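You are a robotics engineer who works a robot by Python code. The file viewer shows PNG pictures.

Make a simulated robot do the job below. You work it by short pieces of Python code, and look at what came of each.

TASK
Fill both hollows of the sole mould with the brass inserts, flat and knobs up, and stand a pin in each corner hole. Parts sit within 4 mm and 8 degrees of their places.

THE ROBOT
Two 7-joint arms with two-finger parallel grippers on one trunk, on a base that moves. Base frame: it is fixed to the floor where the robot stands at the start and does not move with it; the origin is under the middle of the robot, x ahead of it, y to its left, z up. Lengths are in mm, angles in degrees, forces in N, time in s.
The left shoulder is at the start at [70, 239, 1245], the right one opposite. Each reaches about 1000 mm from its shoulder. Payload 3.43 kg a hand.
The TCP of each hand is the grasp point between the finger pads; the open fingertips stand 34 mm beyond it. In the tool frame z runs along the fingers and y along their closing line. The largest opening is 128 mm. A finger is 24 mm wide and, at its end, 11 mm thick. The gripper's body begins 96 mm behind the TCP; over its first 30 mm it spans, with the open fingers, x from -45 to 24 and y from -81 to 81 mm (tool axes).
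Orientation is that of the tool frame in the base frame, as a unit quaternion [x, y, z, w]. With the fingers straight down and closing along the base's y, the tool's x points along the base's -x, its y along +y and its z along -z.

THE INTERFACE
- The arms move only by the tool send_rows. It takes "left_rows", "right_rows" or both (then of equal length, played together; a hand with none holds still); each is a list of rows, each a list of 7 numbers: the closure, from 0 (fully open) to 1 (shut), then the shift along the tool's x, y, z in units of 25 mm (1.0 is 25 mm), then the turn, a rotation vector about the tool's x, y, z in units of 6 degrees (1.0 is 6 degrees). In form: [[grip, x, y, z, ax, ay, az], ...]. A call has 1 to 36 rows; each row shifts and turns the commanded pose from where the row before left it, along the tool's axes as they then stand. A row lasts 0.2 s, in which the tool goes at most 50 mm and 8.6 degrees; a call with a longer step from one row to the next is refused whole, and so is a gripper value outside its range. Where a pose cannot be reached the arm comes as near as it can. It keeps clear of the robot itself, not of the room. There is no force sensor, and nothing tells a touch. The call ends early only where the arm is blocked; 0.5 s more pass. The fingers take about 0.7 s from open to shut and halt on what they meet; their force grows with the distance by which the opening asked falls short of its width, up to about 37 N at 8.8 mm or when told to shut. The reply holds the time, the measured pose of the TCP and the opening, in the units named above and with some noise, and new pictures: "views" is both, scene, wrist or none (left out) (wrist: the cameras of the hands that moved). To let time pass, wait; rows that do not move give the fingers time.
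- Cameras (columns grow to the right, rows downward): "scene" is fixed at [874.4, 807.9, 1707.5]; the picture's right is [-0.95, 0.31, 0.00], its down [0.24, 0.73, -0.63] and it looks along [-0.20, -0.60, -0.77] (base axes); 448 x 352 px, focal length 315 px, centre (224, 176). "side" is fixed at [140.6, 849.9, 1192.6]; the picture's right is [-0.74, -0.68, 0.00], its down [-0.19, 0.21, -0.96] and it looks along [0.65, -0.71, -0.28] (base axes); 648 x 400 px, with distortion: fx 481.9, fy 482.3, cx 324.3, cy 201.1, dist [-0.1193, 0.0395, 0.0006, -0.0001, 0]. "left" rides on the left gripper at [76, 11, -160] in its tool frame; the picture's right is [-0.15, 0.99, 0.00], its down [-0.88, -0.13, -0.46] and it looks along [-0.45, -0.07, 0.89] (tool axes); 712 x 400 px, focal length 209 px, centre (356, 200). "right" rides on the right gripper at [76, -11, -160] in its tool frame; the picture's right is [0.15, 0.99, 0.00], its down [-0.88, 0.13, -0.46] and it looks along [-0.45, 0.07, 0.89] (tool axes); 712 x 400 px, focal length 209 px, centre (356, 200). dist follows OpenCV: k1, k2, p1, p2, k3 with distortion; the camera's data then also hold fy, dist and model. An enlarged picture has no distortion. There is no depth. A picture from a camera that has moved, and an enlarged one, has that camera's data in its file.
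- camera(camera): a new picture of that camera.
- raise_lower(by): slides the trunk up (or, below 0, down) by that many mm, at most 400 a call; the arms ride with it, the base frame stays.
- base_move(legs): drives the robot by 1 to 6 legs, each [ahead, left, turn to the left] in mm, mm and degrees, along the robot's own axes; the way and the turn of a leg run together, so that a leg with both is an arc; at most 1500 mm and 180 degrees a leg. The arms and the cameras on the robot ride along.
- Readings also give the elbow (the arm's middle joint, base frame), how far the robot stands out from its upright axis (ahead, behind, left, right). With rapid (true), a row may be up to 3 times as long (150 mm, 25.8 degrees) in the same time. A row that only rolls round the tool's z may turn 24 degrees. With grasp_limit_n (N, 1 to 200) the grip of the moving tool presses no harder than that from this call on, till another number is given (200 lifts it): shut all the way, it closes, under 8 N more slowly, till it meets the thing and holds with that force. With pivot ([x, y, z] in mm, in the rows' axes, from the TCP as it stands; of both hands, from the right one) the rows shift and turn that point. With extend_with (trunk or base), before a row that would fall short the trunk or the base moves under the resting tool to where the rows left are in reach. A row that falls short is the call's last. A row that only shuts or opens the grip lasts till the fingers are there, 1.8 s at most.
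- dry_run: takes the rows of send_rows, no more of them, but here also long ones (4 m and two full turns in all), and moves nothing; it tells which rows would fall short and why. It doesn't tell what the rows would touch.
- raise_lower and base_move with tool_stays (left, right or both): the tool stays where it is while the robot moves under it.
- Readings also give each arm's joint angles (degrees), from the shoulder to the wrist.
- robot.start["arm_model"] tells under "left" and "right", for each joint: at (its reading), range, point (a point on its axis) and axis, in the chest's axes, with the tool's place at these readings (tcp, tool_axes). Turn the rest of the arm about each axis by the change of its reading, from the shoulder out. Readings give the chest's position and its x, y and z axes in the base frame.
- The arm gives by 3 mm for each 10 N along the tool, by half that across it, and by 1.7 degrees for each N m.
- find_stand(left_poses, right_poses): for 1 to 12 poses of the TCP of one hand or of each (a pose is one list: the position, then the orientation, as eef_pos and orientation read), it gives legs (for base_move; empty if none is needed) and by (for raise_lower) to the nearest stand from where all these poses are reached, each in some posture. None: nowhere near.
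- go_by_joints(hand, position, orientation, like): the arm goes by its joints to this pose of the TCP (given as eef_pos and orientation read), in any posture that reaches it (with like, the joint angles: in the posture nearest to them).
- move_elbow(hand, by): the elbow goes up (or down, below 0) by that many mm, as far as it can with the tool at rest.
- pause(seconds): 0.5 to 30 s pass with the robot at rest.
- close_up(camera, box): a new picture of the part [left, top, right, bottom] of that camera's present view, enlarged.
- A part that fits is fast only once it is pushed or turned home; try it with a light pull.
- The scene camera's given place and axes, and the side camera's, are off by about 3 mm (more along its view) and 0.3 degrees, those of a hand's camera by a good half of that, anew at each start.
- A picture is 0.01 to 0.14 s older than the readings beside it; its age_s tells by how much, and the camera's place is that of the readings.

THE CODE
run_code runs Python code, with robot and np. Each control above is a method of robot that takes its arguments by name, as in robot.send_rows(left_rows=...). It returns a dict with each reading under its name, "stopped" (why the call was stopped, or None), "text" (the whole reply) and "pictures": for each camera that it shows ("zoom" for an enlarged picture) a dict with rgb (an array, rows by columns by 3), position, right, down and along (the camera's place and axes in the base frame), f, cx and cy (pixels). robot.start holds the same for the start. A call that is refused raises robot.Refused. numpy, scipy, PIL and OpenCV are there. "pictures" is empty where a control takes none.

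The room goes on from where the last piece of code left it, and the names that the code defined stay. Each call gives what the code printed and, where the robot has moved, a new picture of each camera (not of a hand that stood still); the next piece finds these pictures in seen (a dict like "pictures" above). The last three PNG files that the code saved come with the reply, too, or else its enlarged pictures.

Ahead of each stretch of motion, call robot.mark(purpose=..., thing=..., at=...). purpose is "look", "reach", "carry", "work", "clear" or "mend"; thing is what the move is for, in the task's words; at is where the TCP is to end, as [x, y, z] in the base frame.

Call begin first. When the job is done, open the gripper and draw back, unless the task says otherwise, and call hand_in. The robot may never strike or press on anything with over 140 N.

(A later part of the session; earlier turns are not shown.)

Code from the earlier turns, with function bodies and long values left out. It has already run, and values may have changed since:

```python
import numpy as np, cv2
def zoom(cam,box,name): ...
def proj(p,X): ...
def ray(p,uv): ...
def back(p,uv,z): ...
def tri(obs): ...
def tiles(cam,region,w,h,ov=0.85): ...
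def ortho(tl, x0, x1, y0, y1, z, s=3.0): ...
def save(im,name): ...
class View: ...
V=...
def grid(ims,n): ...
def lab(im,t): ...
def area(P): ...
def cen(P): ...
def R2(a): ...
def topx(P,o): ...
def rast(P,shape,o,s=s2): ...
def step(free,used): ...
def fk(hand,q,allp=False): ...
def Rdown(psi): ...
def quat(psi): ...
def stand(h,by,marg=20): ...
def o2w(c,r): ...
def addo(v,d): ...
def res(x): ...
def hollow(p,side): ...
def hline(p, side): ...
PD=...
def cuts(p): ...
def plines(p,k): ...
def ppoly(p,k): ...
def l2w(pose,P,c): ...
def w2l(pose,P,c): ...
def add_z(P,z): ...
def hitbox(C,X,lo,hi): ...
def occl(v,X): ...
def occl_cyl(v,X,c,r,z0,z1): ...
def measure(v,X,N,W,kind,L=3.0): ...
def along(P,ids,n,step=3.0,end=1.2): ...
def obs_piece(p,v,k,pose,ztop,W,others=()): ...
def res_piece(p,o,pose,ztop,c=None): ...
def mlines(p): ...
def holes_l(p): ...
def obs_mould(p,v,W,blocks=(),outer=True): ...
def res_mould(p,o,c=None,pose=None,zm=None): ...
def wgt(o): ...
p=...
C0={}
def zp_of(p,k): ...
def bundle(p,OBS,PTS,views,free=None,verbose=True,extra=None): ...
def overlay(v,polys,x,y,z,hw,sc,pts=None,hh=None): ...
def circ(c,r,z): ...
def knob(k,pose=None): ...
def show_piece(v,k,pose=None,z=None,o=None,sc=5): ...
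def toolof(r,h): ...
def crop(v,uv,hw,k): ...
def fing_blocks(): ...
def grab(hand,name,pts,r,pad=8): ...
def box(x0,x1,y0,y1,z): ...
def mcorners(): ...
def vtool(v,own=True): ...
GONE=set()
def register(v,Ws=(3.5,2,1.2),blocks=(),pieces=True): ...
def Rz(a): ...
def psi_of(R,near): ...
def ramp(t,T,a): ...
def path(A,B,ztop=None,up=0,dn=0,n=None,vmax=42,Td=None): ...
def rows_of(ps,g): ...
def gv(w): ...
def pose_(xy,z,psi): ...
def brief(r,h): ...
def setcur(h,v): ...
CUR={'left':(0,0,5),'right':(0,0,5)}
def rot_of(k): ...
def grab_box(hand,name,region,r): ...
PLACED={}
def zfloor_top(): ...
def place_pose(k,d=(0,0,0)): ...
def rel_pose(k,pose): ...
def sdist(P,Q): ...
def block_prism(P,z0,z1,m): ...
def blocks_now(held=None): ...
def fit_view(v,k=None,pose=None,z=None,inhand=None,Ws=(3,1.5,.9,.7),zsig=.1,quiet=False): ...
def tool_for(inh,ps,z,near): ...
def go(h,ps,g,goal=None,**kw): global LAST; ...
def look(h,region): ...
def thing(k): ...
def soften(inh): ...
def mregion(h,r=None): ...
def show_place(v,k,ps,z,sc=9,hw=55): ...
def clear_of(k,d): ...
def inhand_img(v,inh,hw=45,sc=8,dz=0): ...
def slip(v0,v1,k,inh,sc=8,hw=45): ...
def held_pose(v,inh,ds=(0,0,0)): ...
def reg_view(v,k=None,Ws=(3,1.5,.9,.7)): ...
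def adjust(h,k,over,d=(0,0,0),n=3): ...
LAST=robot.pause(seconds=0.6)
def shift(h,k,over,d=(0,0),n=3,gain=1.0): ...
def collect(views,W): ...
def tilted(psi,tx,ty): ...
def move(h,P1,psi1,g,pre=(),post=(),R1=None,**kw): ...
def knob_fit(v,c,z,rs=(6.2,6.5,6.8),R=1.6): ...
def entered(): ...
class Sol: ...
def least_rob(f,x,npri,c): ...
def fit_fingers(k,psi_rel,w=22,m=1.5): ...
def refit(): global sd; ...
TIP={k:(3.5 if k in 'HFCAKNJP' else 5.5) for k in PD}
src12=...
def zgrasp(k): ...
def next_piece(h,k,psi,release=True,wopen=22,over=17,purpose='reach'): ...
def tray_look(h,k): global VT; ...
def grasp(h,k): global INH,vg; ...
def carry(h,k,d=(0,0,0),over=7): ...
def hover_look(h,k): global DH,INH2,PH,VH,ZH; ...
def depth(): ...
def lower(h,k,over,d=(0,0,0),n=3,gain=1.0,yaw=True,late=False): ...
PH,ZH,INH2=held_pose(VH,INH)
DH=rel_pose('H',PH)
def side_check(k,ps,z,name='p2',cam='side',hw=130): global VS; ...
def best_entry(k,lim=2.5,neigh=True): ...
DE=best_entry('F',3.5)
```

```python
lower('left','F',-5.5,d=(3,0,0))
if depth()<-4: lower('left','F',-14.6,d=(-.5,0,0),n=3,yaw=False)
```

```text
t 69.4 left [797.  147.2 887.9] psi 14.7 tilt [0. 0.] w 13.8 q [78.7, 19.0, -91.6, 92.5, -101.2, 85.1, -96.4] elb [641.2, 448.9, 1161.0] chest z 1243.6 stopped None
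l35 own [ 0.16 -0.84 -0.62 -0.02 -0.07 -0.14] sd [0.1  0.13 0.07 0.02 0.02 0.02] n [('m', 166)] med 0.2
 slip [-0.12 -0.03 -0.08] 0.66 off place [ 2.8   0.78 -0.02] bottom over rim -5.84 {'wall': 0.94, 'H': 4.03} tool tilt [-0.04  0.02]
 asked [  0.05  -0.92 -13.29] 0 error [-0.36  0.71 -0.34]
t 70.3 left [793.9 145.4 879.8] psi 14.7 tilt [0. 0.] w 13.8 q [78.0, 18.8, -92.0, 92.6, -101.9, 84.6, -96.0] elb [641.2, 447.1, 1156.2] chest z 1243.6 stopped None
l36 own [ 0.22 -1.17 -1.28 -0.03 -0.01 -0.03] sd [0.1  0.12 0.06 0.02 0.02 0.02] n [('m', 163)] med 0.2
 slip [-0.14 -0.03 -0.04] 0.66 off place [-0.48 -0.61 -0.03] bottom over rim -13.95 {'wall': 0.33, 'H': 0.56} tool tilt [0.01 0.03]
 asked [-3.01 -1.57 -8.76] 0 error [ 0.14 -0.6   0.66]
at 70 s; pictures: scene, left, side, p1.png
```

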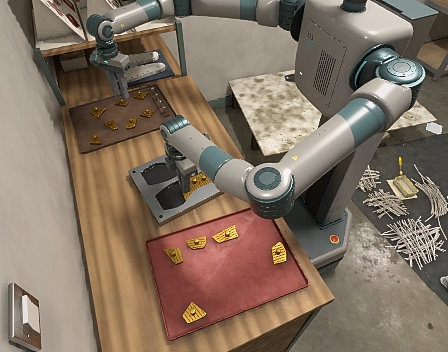

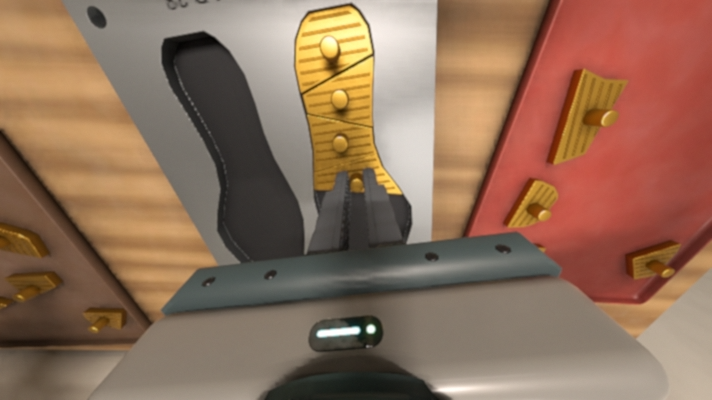

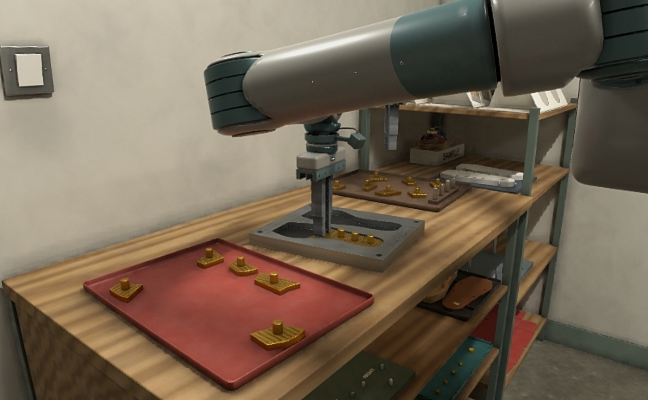

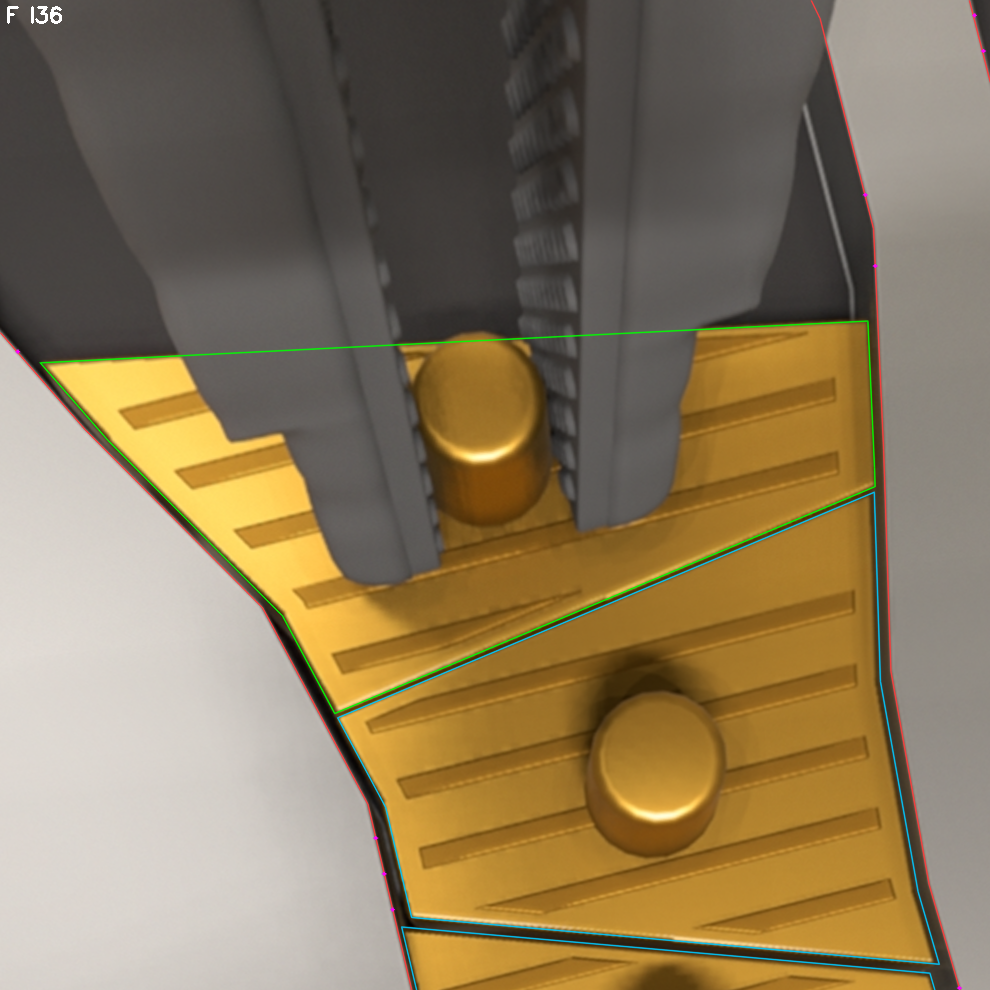

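```python
PLACED['F']=DH.copy(); V[VH.name]=VH
DE=best_entry('I',2.5)
next_piece('left','I',14.3-rot_of('I')); tray_look('left','I'); grasp('left','I')
```

```text
entry I (np.float64(1.7151471862576144), np.float64(-1.0), np.float64(-1.0), {'wall': 2.02})
t 71.0 left [793.1 145.5 879.4] psi 14.59 tilt [-0.01  0.11] w 21.7 q [78.0, 18.7, -92.1, 92.4, -102.0, 84.6, -96.0] elb [640.7, 448.5, 1157.2] chest z 1243.6 stopped None
t 75.2 left [873.3 546.9 887.7] psi 22.15 tilt [-0.09 -0.13] w 29.9 q [78.6, 44.6, -88.2, 66.1, -95.0, 80.8, -141.0] elb [540.6, 610.8, 1183.9] chest z 1247.2 stopped None
l37 own [-0.22 -1.48 -0.69 -0.    0.12 -0.03] sd [0.35 0.31 0.23 0.08 0.08 0.03] n [('I', 32), ('B', 12), ('A', 34)] med 0.76
 tool [873.25 545.27 888.03] knob off [ 0.92 -0.18] psi 22.07 cmd 22.22 tilt [-0.04 -0.22]
knob fit 0.54 -0.3 -0.3 6.2
t 76.7 left [874.  545.1 871.6] psi 22.15 tilt [-0.18 -0.27] w 13.8 q [77.2, 43.8, -88.3, 64.7, -95.3, 79.4, -141.6] elb [543.0, 605.6, 1176.7] chest z 1247.2 stopped None
l38 own [-0.98 -0.41  0.81 -0.02  0.04 -0.03] sd [0.5  0.46 0.35 0.11 0.1  0.1 ] n [('A', 25)] med 0.4
 piece I shift [ 0.25 -0.95 -0.16 -0.  ] sd [0.33 0.27 0.2  0.1 ] z 832.34 [(13, 3, 0.1), (16, 4, -0.02), (17, 2, -0.07), (28, 16, 0.01), (29, 3, -0.25)]
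 in hand [ 1.68  2.02 38.61] [-0.12  0.21 -0.12]
at 77 s; pictures: scene, left, side, p2.png
```

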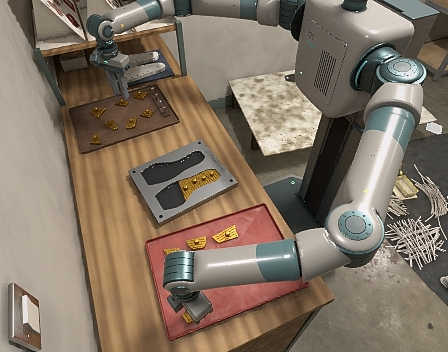

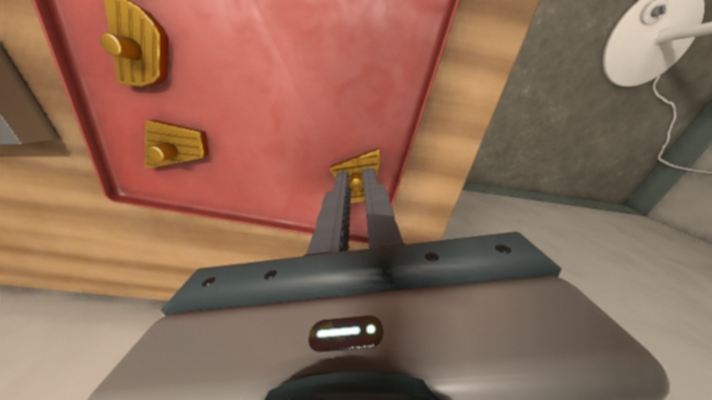

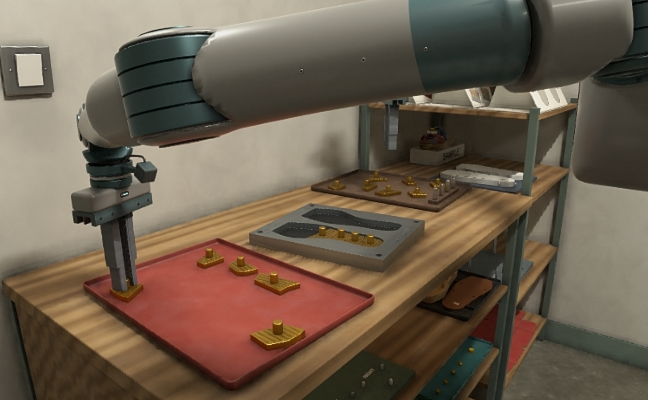

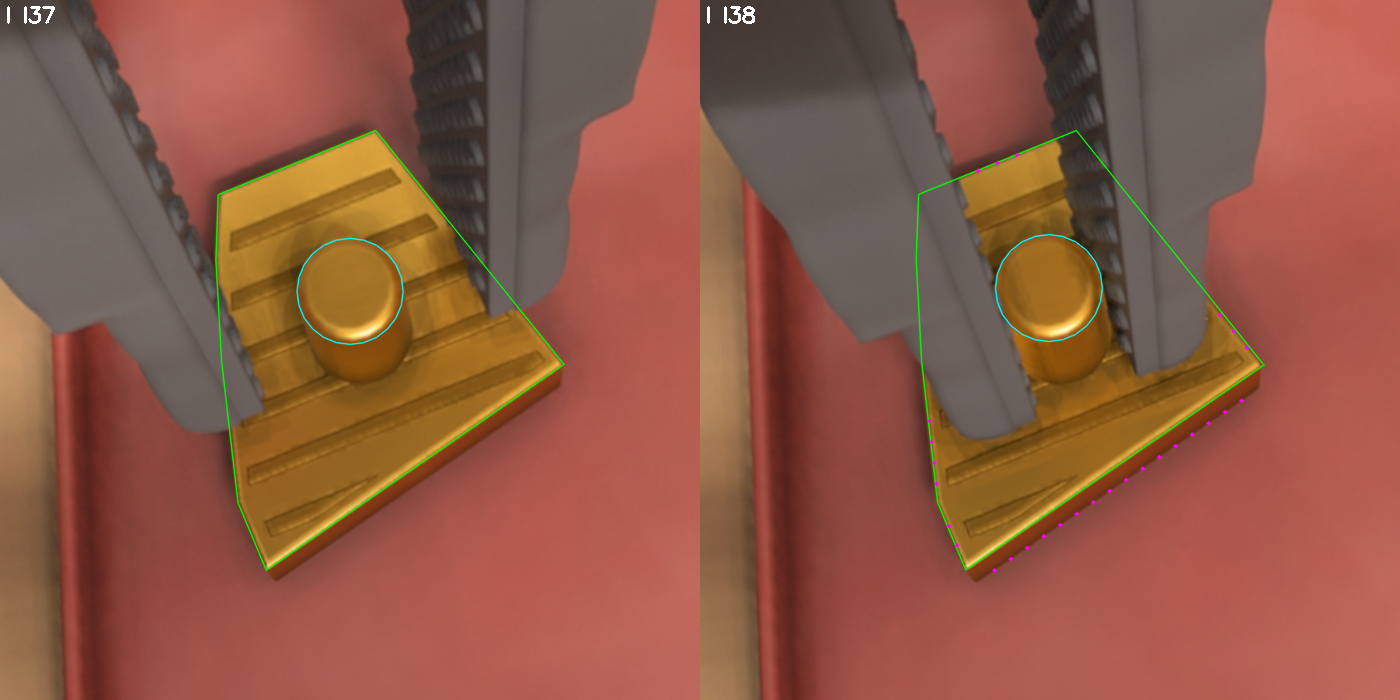

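```python
vg=look('left',[90,0,445,240]); ps_,z_,INH=fit_view(vg,'I',p['psI'],zp_of(p,'I')); setcur('left',vg); print(INH[0])
src14=r'''
def side_depth(h,k):
    """height of the held insert from the side camera; moves the in-hand pose along the hand camera's line of sight"""
    global INH,PH,ZH,INH2,DH,VS
    c=np.array([PH[0],PH[1],ZH]); VS=grab('side','s',[c+d for d in([45,45,-15],[-45,45,-15],[45,-45,15],[-45,-45,15])],LAST,pad=2)
    P,Rt=vtool(VH); VS.tools=[(P,Rt,14.)]; u=c-VH.pose()[0]; u/=-u[2]; t=0.
    kn=[knob(j,place_pose(j,d)) for j,d in PLACED.items()]
    for W in(2.5,1.5):
        ps=PH+[*(u[:2]*t),0]; o=obs_piece(p,VS,k,ps,ZH-t,W)
        if len(o['uv'])<8: print(' side: hidden'); return
        X=VS.back(o['uv'],ZH-t-10*o['low']); keep=np.ones(len(X),bool)
        for c_ in kn: keep&=~occl_cyl(VS,X,c_,9,zfloor_top(),zfloor_top()+17.5)
        f=lambda x:np.concatenate([(wgt(o)*res_piece(p,o,PH+[*(u[:2]*x[0]),0],ZH-x[0]))[keep],x/.6])
        s=least_rob(f,[t],1,1.5); t=s.x[0]
    print(' side: lower by',round(t,2),'n',keep.sum(),'low',o['low'][keep].sum(),'med',np.round(np.median(abs(s.fun)),2))
    if keep.sum()>=8 and abs(t)<1.3 and np.median(abs(s.fun))<1:
        INH=(INH[0]+Rt.T@(u*t),INH[1],INH[2]); PH,ZH,INH2=held_pose(VH,INH); DH=rel_pose(k,PH); print(' off place',np.round(DH,2),'depth',round(depth(),2),clear_of(k,DH))
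'''
open('model14.py','w').write(src14); exec(src14)
DE=np.array([-1.5,-1.5,0]); carry('left','I',d=DE); hover_look('left','I'); side_depth('left','I'); side_check('I',PH,ZH)
```

```text
l39 own [-0.92 -0.26  1.1  -0.03  0.1  -0.08] sd [0.25 0.37 0.26 0.07 0.06 0.06] n [('B', 31), ('A', 52)] med 0.51
 piece I shift [ 0.43 -1.05 -0.21 -0.01] sd [0.19 0.14 0.18 0.1 ] z 832.33 [(13, 3, 0.04), (16, 3, -0.01), (17, 2, -0.08), (28, 16, -0.0), (29, 3, -0.31)]
[ 1.73489238  2.02100843 38.40088956]
t 81.2 left [859.6 189.4 901.8] psi 14.7 tilt [-0.21 -0.14] w 13.8 q [81.0, 19.4, -90.9, 80.7, -97.8, 84.5, -108.6] elb [643.4, 453.6, 1177.7] chest z 1243.5 stopped None
l40 own [ 0.14 -1.75 -0.5   0.02  0.05 -0.05] sd [0.08 0.14 0.09 0.03 0.02 0.02] n [('m', 201), ('K', 9)] med 0.21
 slip [-0.   -0.06  0.03] 0.72 off place [-0.74 -1.34  0.31] bottom over rim 8.05 {'wall': 1.68} tool tilt [-0.12 -0.23]
 side: lower by 0.64 n 35 low 30 med 0.34
 off place [-0.5  -1.36  0.31] depth 7.41 {'wall': 1.44}
at 81 s; pictures: scene, left, side, p1.png, p2.png
```

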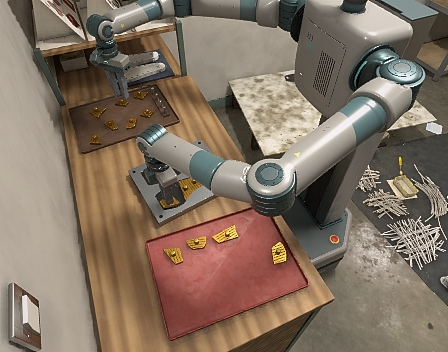

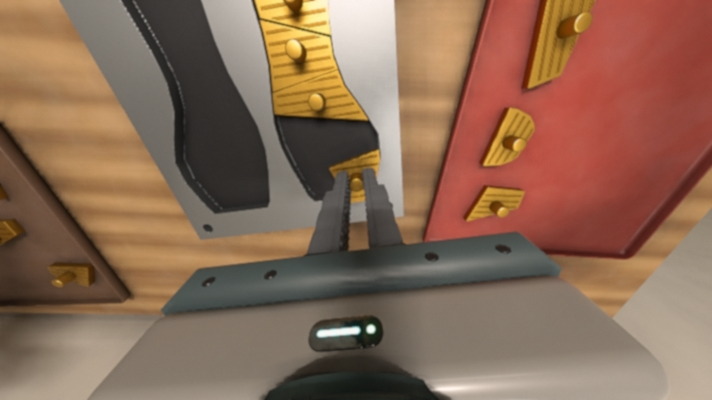

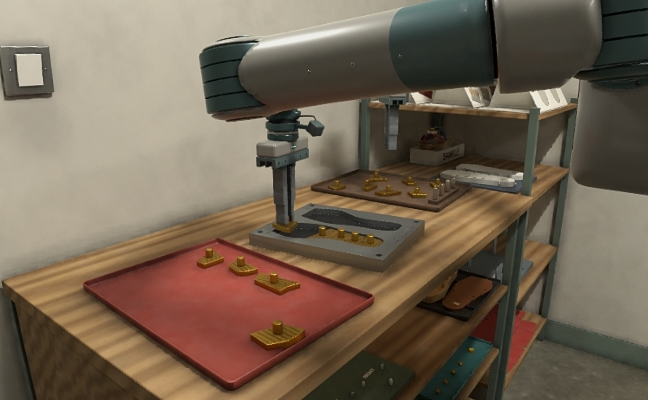

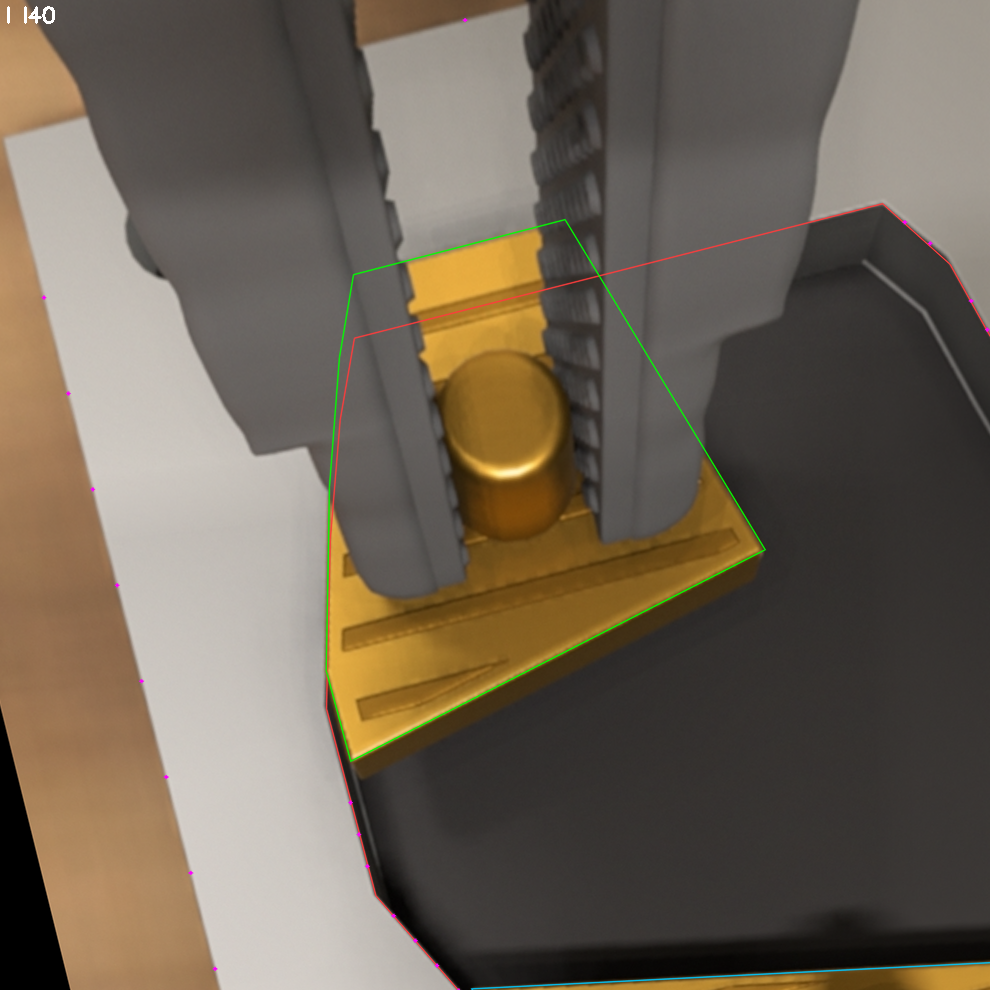

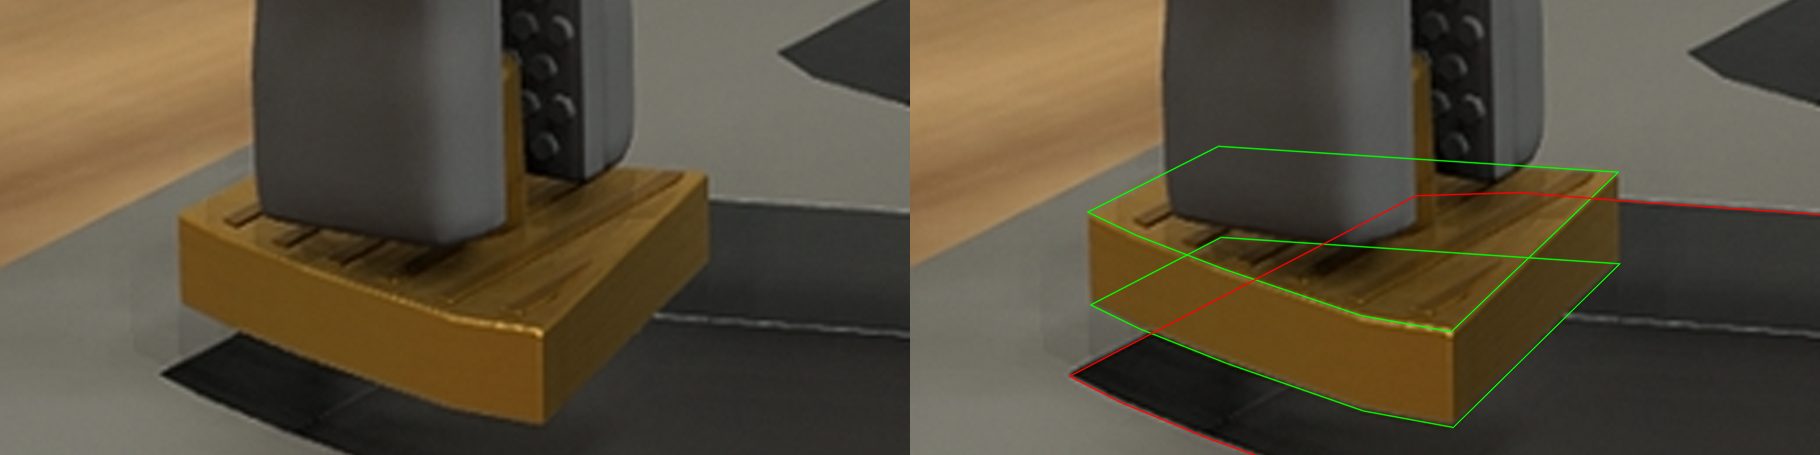

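```python
lower('left','I',-5.5,d=(-1,-1.6,0))
if depth()<-4: lower('left','I',-14.5,d=(.6,.7,0),n=3,yaw=False)
```

```text
t 82.2 left [859.8 189.1 889. ] psi 14.25 tilt [-0.21 -0.14] w 13.8 q [80.1, 19.3, -91.3, 80.1, -98.5, 83.6, -109.4] elb [642.7, 451.2, 1169.2] chest z 1243.5 stopped None
l41 own [ 0.09 -2.05  0.12 -0.04 -0.09  0.04] sd [0.07 0.14 0.08 0.03 0.02 0.02] n [('m', 198), ('K', 6)] med 0.21
 slip [-0.01 -0.06  0.07] 0.69 off place [-0.67 -0.69 -0.18] bottom over rim -5.51 {'wall': 1.63} tool tilt [-0.16 -0.15]
 asked [ -0.44  -0.37 -12.91] -0.31 error [ 0.11  0.91 -0.01]
t 83.0 left [860.5 190.4 882.7] psi 14.25 tilt [-0.21 -0.14] w 13.8 q [79.5, 19.2, -91.6, 79.6, -98.9, 83.1, -109.7] elb [642.9, 451.0, 1162.0] chest z 1243.5 stopped None
l42 own [-0.41 -1.18 -0.9   0.02  0.01 -0.02] sd [0.07 0.14 0.08 0.02 0.02 0.02] n [('m', 197), ('K', 2)] med 0.23
 slip [-0.01 -0.03  0.05] 0.69 off place [ 0.24  0.32 -0.19] bottom over rim -12.73 {'wall': 0.6} tool tilt [-0.17 -0.19]
 asked [ 0.89  1.66 -8.99] 0 error [-0.25 -0.44  1.77]
at 83 s; pictures: scene, left, side, p1.png
```

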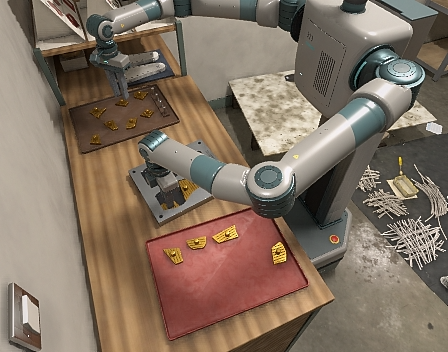

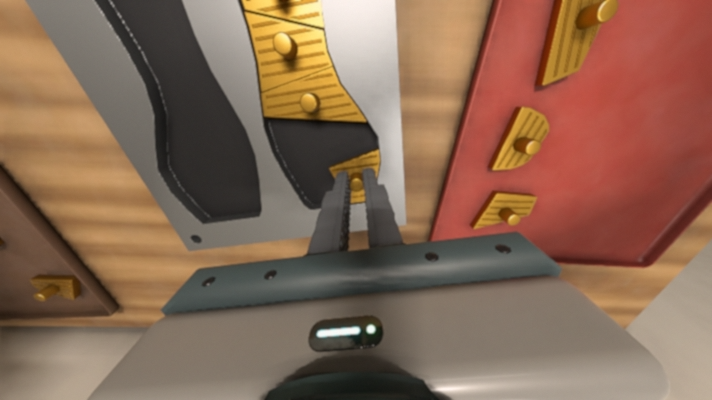

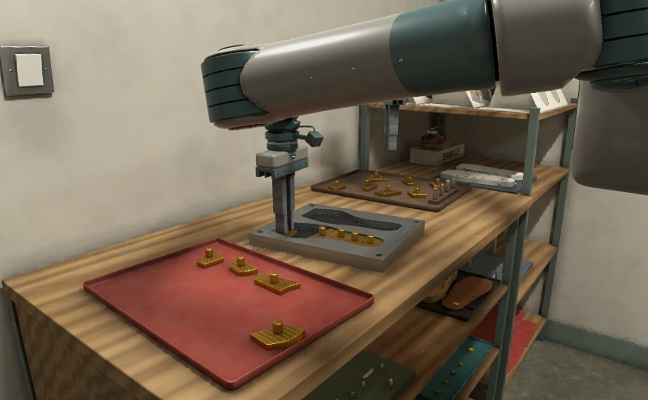

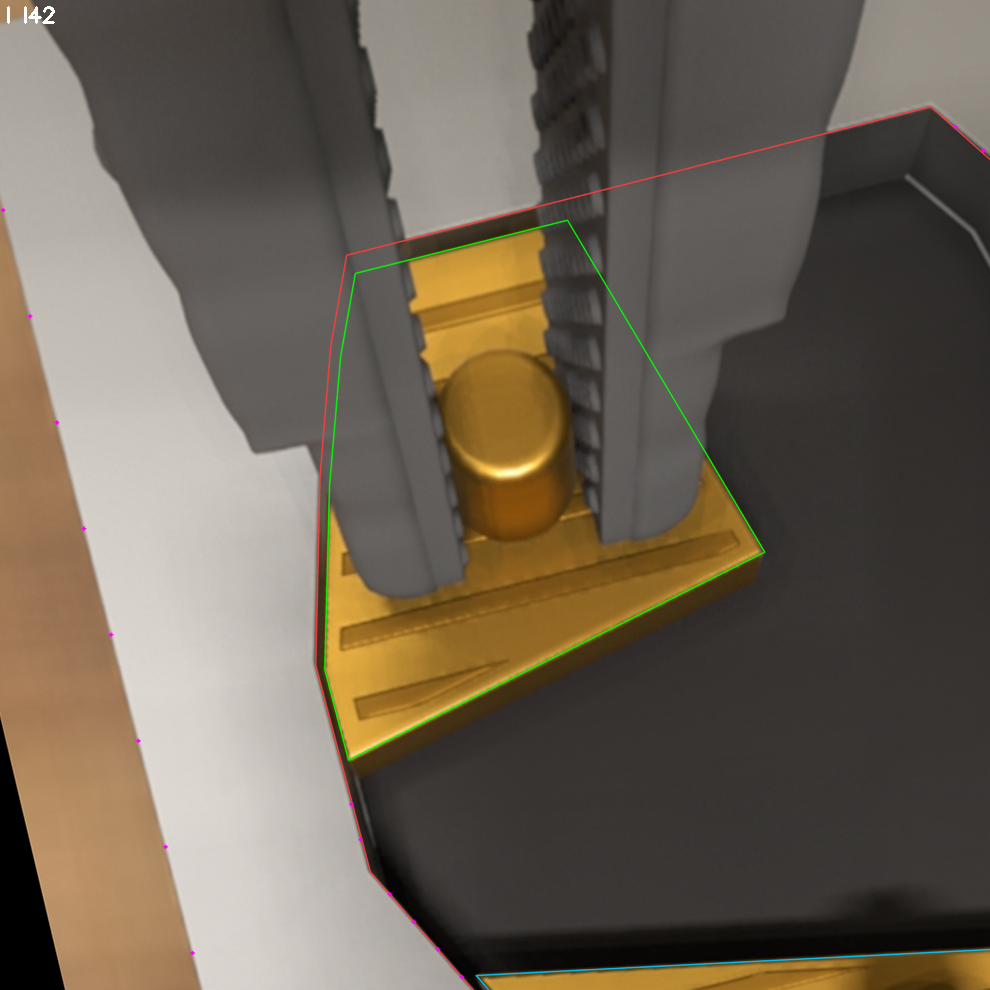

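```python
side_check('I',PH,ZH); hover_look('left','I')
```

```text
l43 own [-0.42 -1.19 -0.9   0.02  0.01 -0.02] sd [0.07 0.13 0.08 0.02 0.02 0.02] n [('m', 197), ('K', 3)] med 0.24
 slip [-0.01 -0.03  0.06] 0.69 off place [ 0.23  0.32 -0.19] bottom over rim -12.73 {'wall': 0.6} tool tilt [-0.17 -0.19]
at 83 s; pictures: p2.png, p1.png
```

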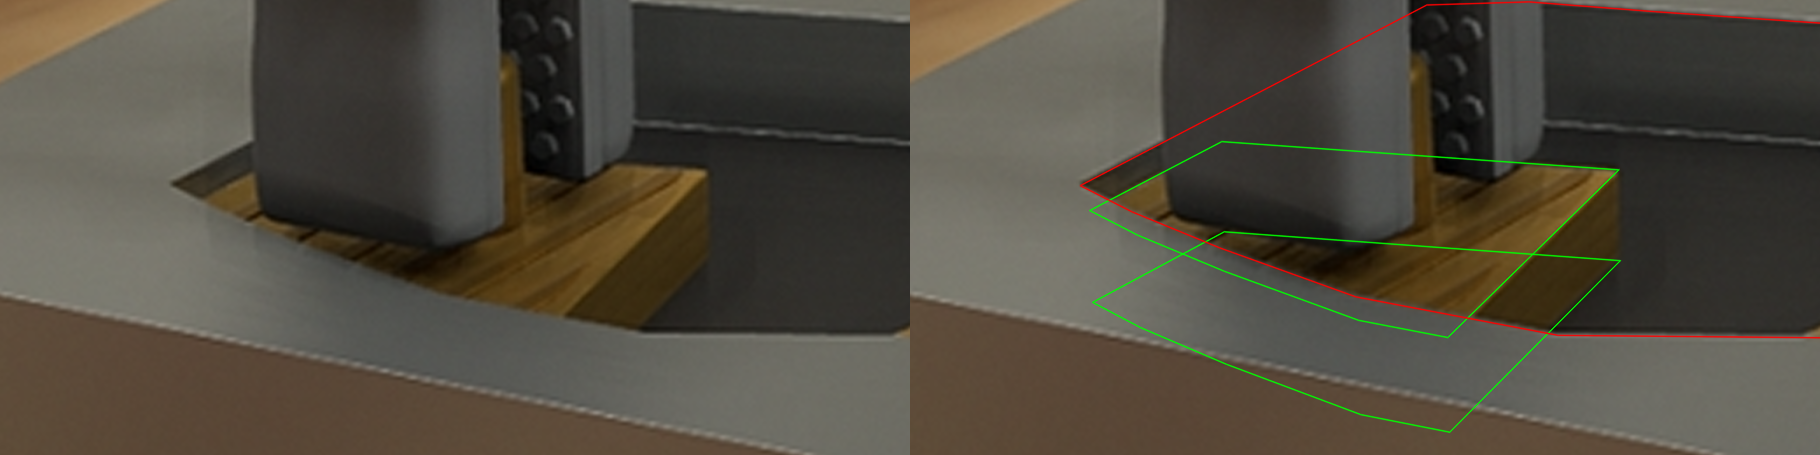

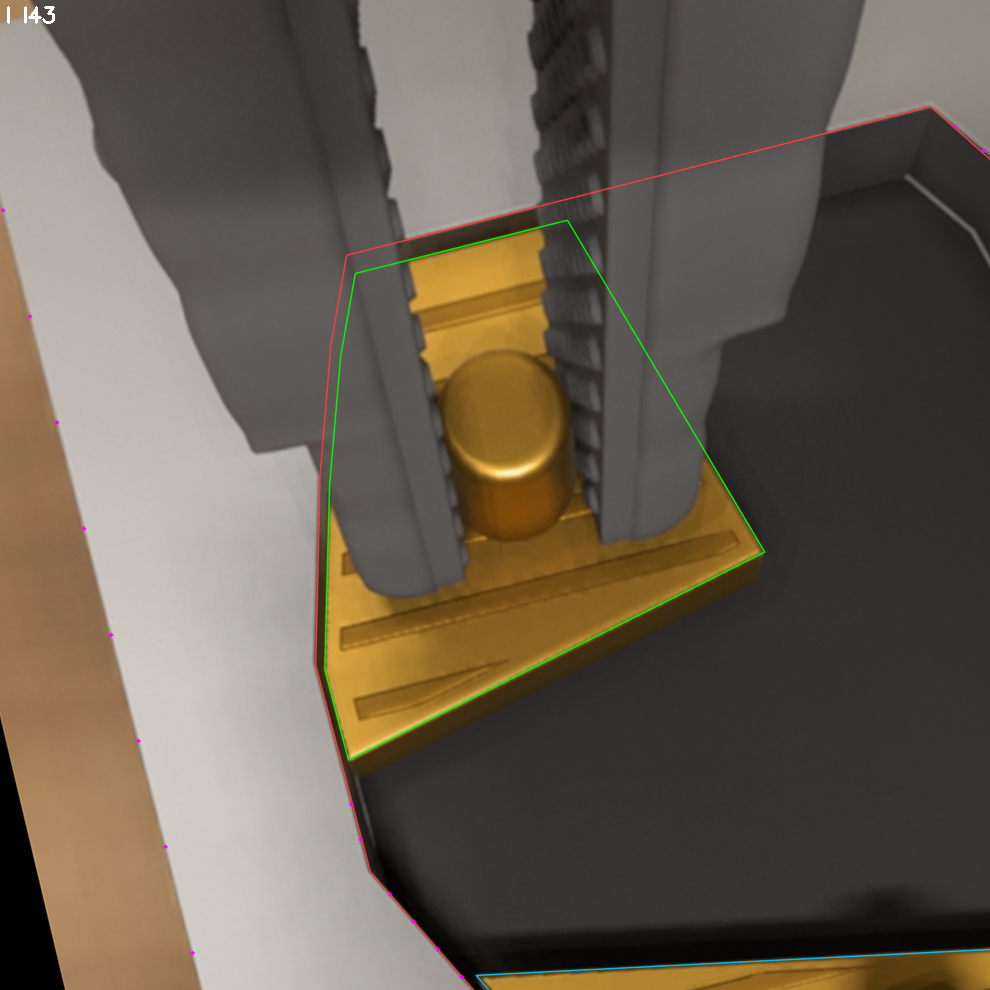

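```python
lower('left','I',-14.3,d=(.5,.4,-.19),n=2,yaw=False)
```

```text
t 83.7 left [860.4 190.3 882.5] psi 14.25 tilt [0. 0.] w 13.8 q [79.5, 19.1, -91.7, 79.5, -99.1, 83.1, -109.6] elb [640.6, 449.9, 1166.2] chest z 1242.3 stopped None
l44 own [-0.4  -1.03 -0.72 -0.07 -0.09  0.06] sd [0.07 0.14 0.08 0.02 0.02 0.02] n [('m', 196), ('K', 1)] med 0.22
 slip [ 0.01 -0.04  0.06] 0.69 off place [ 0.25  0.32 -0.17] bottom over rim -12.83 {'wall': 0.6} tool tilt [-0.05  0.08]
 asked [ 0.24  0.15 -1.57] 0 error [-0.3  -0.32  1.47]
at 84 s; pictures: scene, side, p1.png
```

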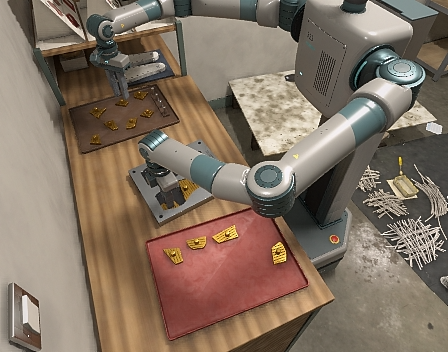

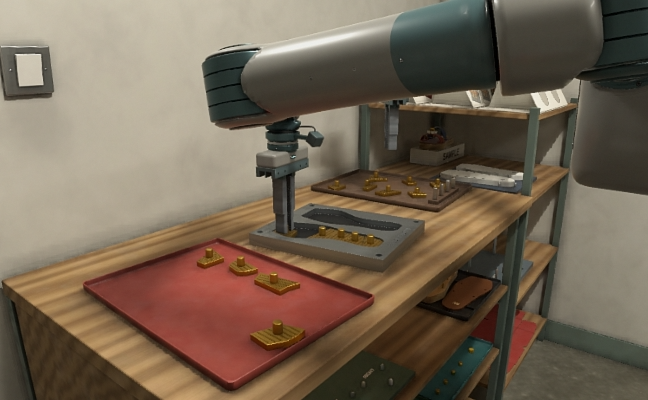

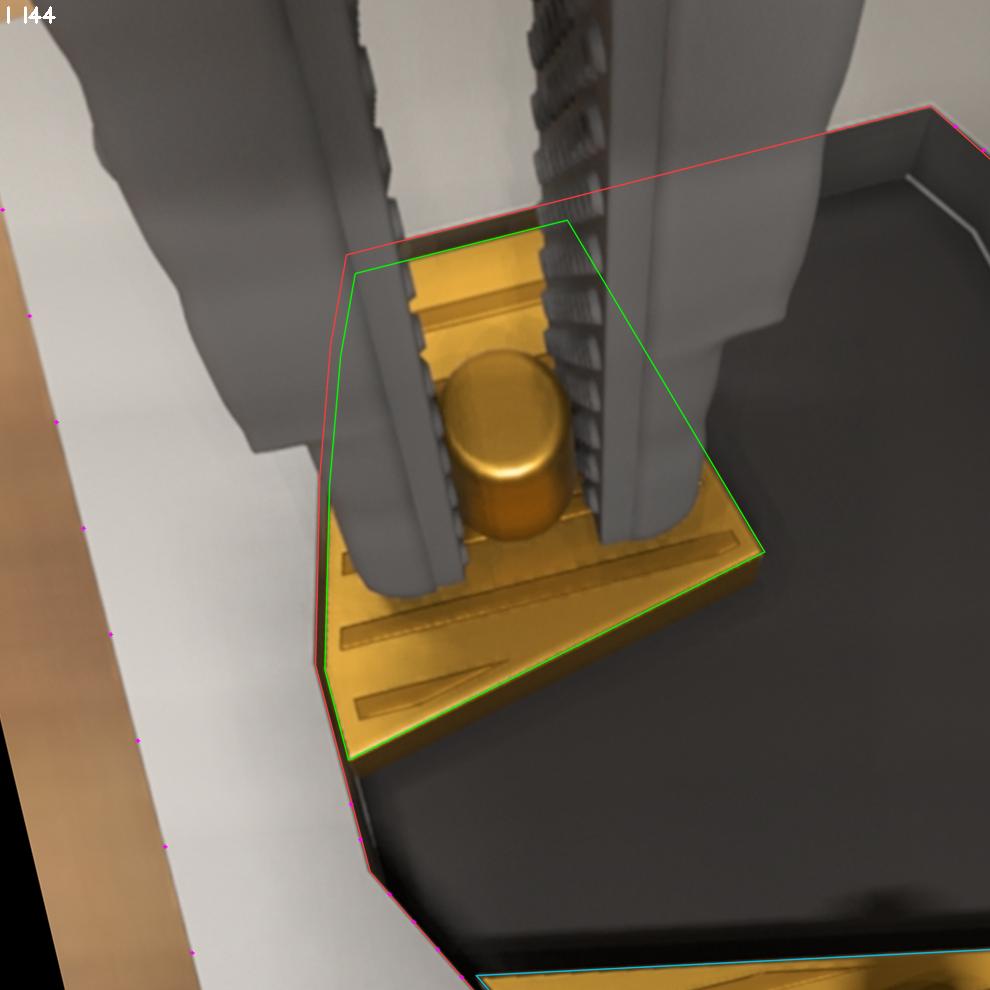

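```python
VS=grab('side','s',mcorners()+[[860,190,880]],LAST,pad=2)
ims=[]
for k in 'GDHF':
    ps=place_pose(k,PLACED[k]); ims.append(show_piece(VS,k,ps,zfloor_top(),sc=5))
    print(k,knob_fit(VS,knob(k,ps),zfloor_top()+p['kh'][0]-.4,R=4))
ims.append(show_piece(VS,'I',PH,ZH,sc=5))
save(grid(ims,3),'p1')
for k in 'ABC': print(k,knob_fit(V['side'],knob(k),zp_of(p,k)+p['kh'][0]-.4,R=4))
```

```text
G (np.float64(0.3405573006451678), np.float64(1.3000000000000043), np.float64(0.8000000000000043), 6.5)
D (np.float64(0.38371192596882825), np.float64(0.1000000000000032), np.float64(1.100000000000005), 6.5)
H (np.float64(0.37915185869172885), np.float64(0.5000000000000036), np.float64(1.2000000000000046), 6.5)
F (np.float64(0.5940362278822989), np.float64(0.7000000000000046), np.float64(-1.2999999999999976), 6.8)
A (np.float64(0.47588586601659155), np.float64(0.6000000000000041), np.float64(-0.6999999999999971), 6.8)
B (np.float64(0.5269784611481305), np.float64(0.5000000000000036), np.float64(-0.7999999999999972), 6.8)
C (np.float64(0.3609259787258579), np.float64(0.6000000000000041), np.float64(-0.9999999999999973), 6.8)
at 84 s; pictures: p1.png
```

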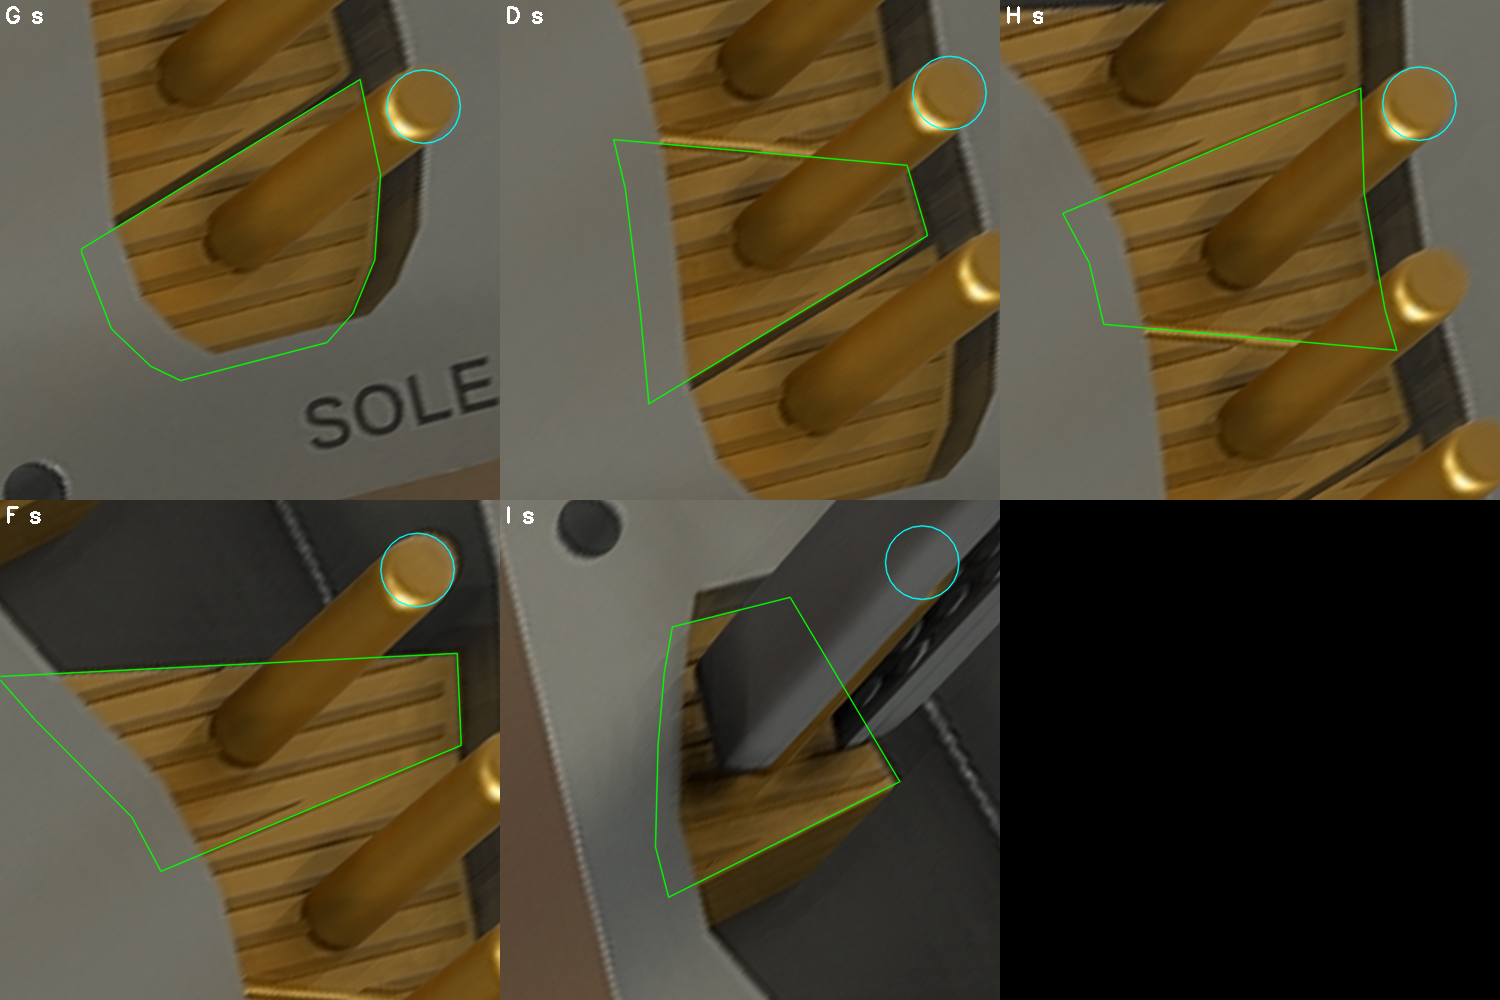

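```python
PLACED['I']=DH.copy(); V[VH.name]=VH
for k in 'BMLO': TIP[k]=6.8
TIP['E']=4.5
src15=r'''
def next_piece(h,k,psi,release=True,wopen=22,over=17,purpose='reach',ease=0):
    kn=knob(k); ZG=zgrasp(k)
    if release:
        robot.mark(purpose='clear',thing='placed brass insert',at=(CUR[h][0]+[0,0,30]).tolist())
        go(h,([[1.0,0,0,-ease/25,0,0,0]] if ease else [])+[[gv(wopen),0,0,0,0,0,0]],None)
    robot.mark(purpose=purpose,thing=thing(k),at=[kn[0],kn[1],ZG])
    move(h,[*kn,ZG+over],psi,lambda n:np.where(np.arange(n)<4,gv(wopen),gv(30)),ztop=zp_of(p,k)+86,up=18 if release else 1,dn=10)
def tregion(h):
    pc=robot.camera(camera=h)['pictures'][h]; R=[[290,135],[420,215]]
    for k in PD:
        if k in GONE: continue
        X=add_z(l2w(p['ps'+k],ppoly(p,k)[0],C0[k]),zp_of(p,k))
        if ((X-pc['position'])@pc['along']).min()<50 or np.linalg.norm(X[0]-pc['position'])>420: continue
        uv=proj(pc,X); c=uv.mean(0)
        if 20<c[0]<692 and 0<c[1]<235: R+=list(uv)
    R=np.array(R); return [*np.maximum(R.min(0)-8,0),*np.minimum(R.max(0)+8,[712,250])]
'''
src15+=src12[src12.index('def tray_look'):].replace('[170,0,560,240]','tregion(h)')
open('model15.py','w').write(src15); exec(src15)
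next_piece('left','B',194.3-rot_of('B'),ease=3); tray_look('left','B'); grasp('left','B')
VS=grab('side','s',[[820,150,840],[900,230,870],[820,230,840],[900,150,870]],LAST,pad=2); save(show_piece(VS,'I',place_pose('I',PLACED['I']),zfloor_top(),sc=6),'p1')
```

```text
t 84.4 left [860.  190.9 882.5] psi 14.25 tilt [-0.01  0.11] w 21.6 q [79.6, 19.2, -91.7, 79.8, -99.1, 83.2, -109.5] elb [642.8, 451.8, 1163.3] chest z 1240.9 stopped None
t 87.6 left [811.4 350.  889.7] psi 80.18 tilt [-0.07  0.09] w 29.5 q [77.2, 39.6, -88.0, 93.8, -100.4, 84.5, -50.4] elb [565.4, 581.7, 1164.9] chest z 1241.3 stopped None
l45 own [ 0.55 -0.71 -0.14 -0.21  0.    0.04] sd [0.11 0.28 0.1  0.07 0.02 0.01] n [('B', 33), ('C', 62), ('A', 25), ('E', 30)] med 0.25
 tool [811.18 349.24 889.55] knob off [ 0.1  -0.65] psi 80.1 cmd 80.02 tilt [-0.1  -0.08]
knob fit 0.64 -0.5 0.0 6.2
t 89.4 left [810.4 349.6 872.8] psi 80.18 tilt [-0.15  0.18] w 13.6 q [75.9, 39.2, -89.0, 92.8, -101.5, 82.7, -50.6] elb [567.2, 581.3, 1161.8] chest z 1245.3 stopped None
l46 own [ 0.39 -0.72 -0.15 -0.14  0.    0.03] sd [0.11 0.28 0.08 0.07 0.02 0.01] n [('C', 61), ('A', 32), ('E', 23)] med 0.33
 piece B shift [-0.03 -0.05  0.01 -0.03] sd [0.08 0.06 0.13 0.1 ] z 832.31 [(2, 4, -0.1), (23, 1, -0.01), (24, 4, -0.08), (27, 2, -0.02), (28, 19, -0.01)]
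 in hand [-0.41  1.99 41.05] [0.   0.1  0.17]
at 89 s; pictures: scene, left, side, p2.png, p1.png
```

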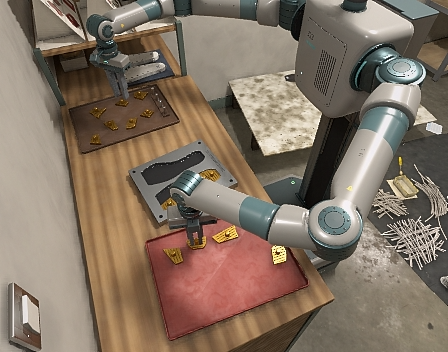

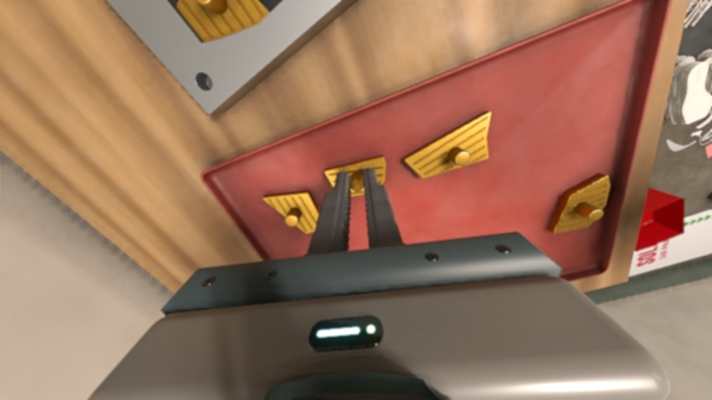

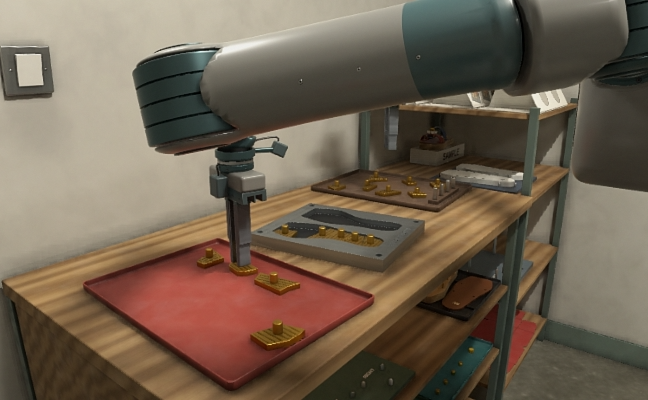

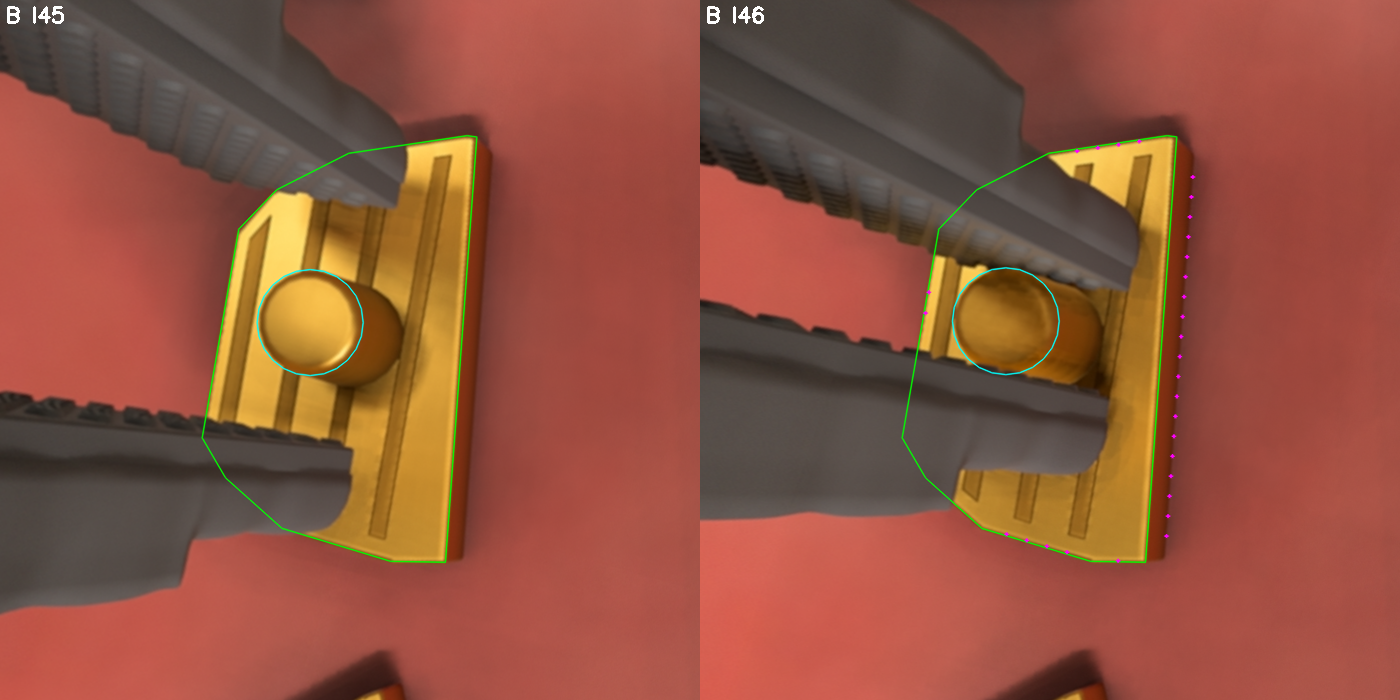

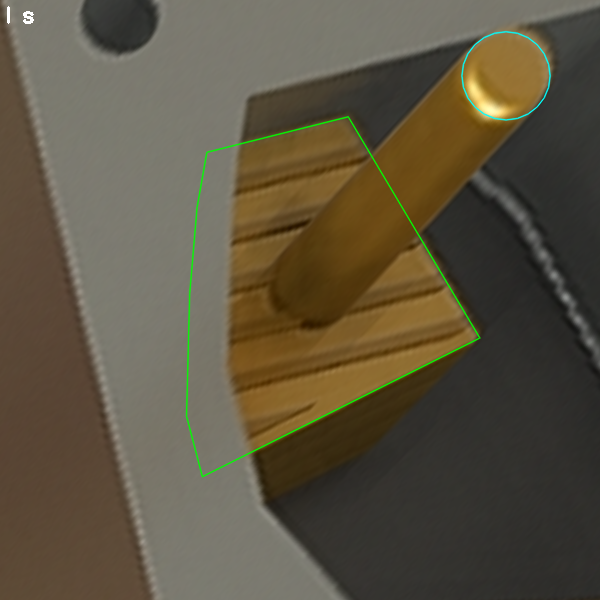

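```python
DE=best_entry('B',2.5); carry('left','B',d=DE); hover_look('left','B'); side_depth('left','B')
```

```text
entry B (np.float64(1.03), np.float64(0.0), np.float64(0.0), {'wall': 1.03})
t 94.1 left [710.2  13.7 904.8] psi 194.14 tilt [0. 0.] w 13.6 q [72.1, 5.2, -84.3, 98.6, -107.5, 96.2, 100.5] elb [652.9, 348.0, 1116.0] chest z 1244.7 stopped None
l47 own [-0.2  -0.32  0.3   0.04 -0.03  0.  ] sd [0.05 0.1  0.07 0.02 0.01 0.01] n [('m', 187), ('C', 58), ('E', 20)] med 0.23
 slip [ 0.01  0.05 -0.01] 0.75 off place [ 1.3   0.09 -0.23] bottom over rim 8.11 {'wall': 0.86} tool tilt [ 0.03 -0.09]
 side: lower by -0.2 n 29 low 17 med 1.08
at 94 s; pictures: scene, left, side, p1.png
```

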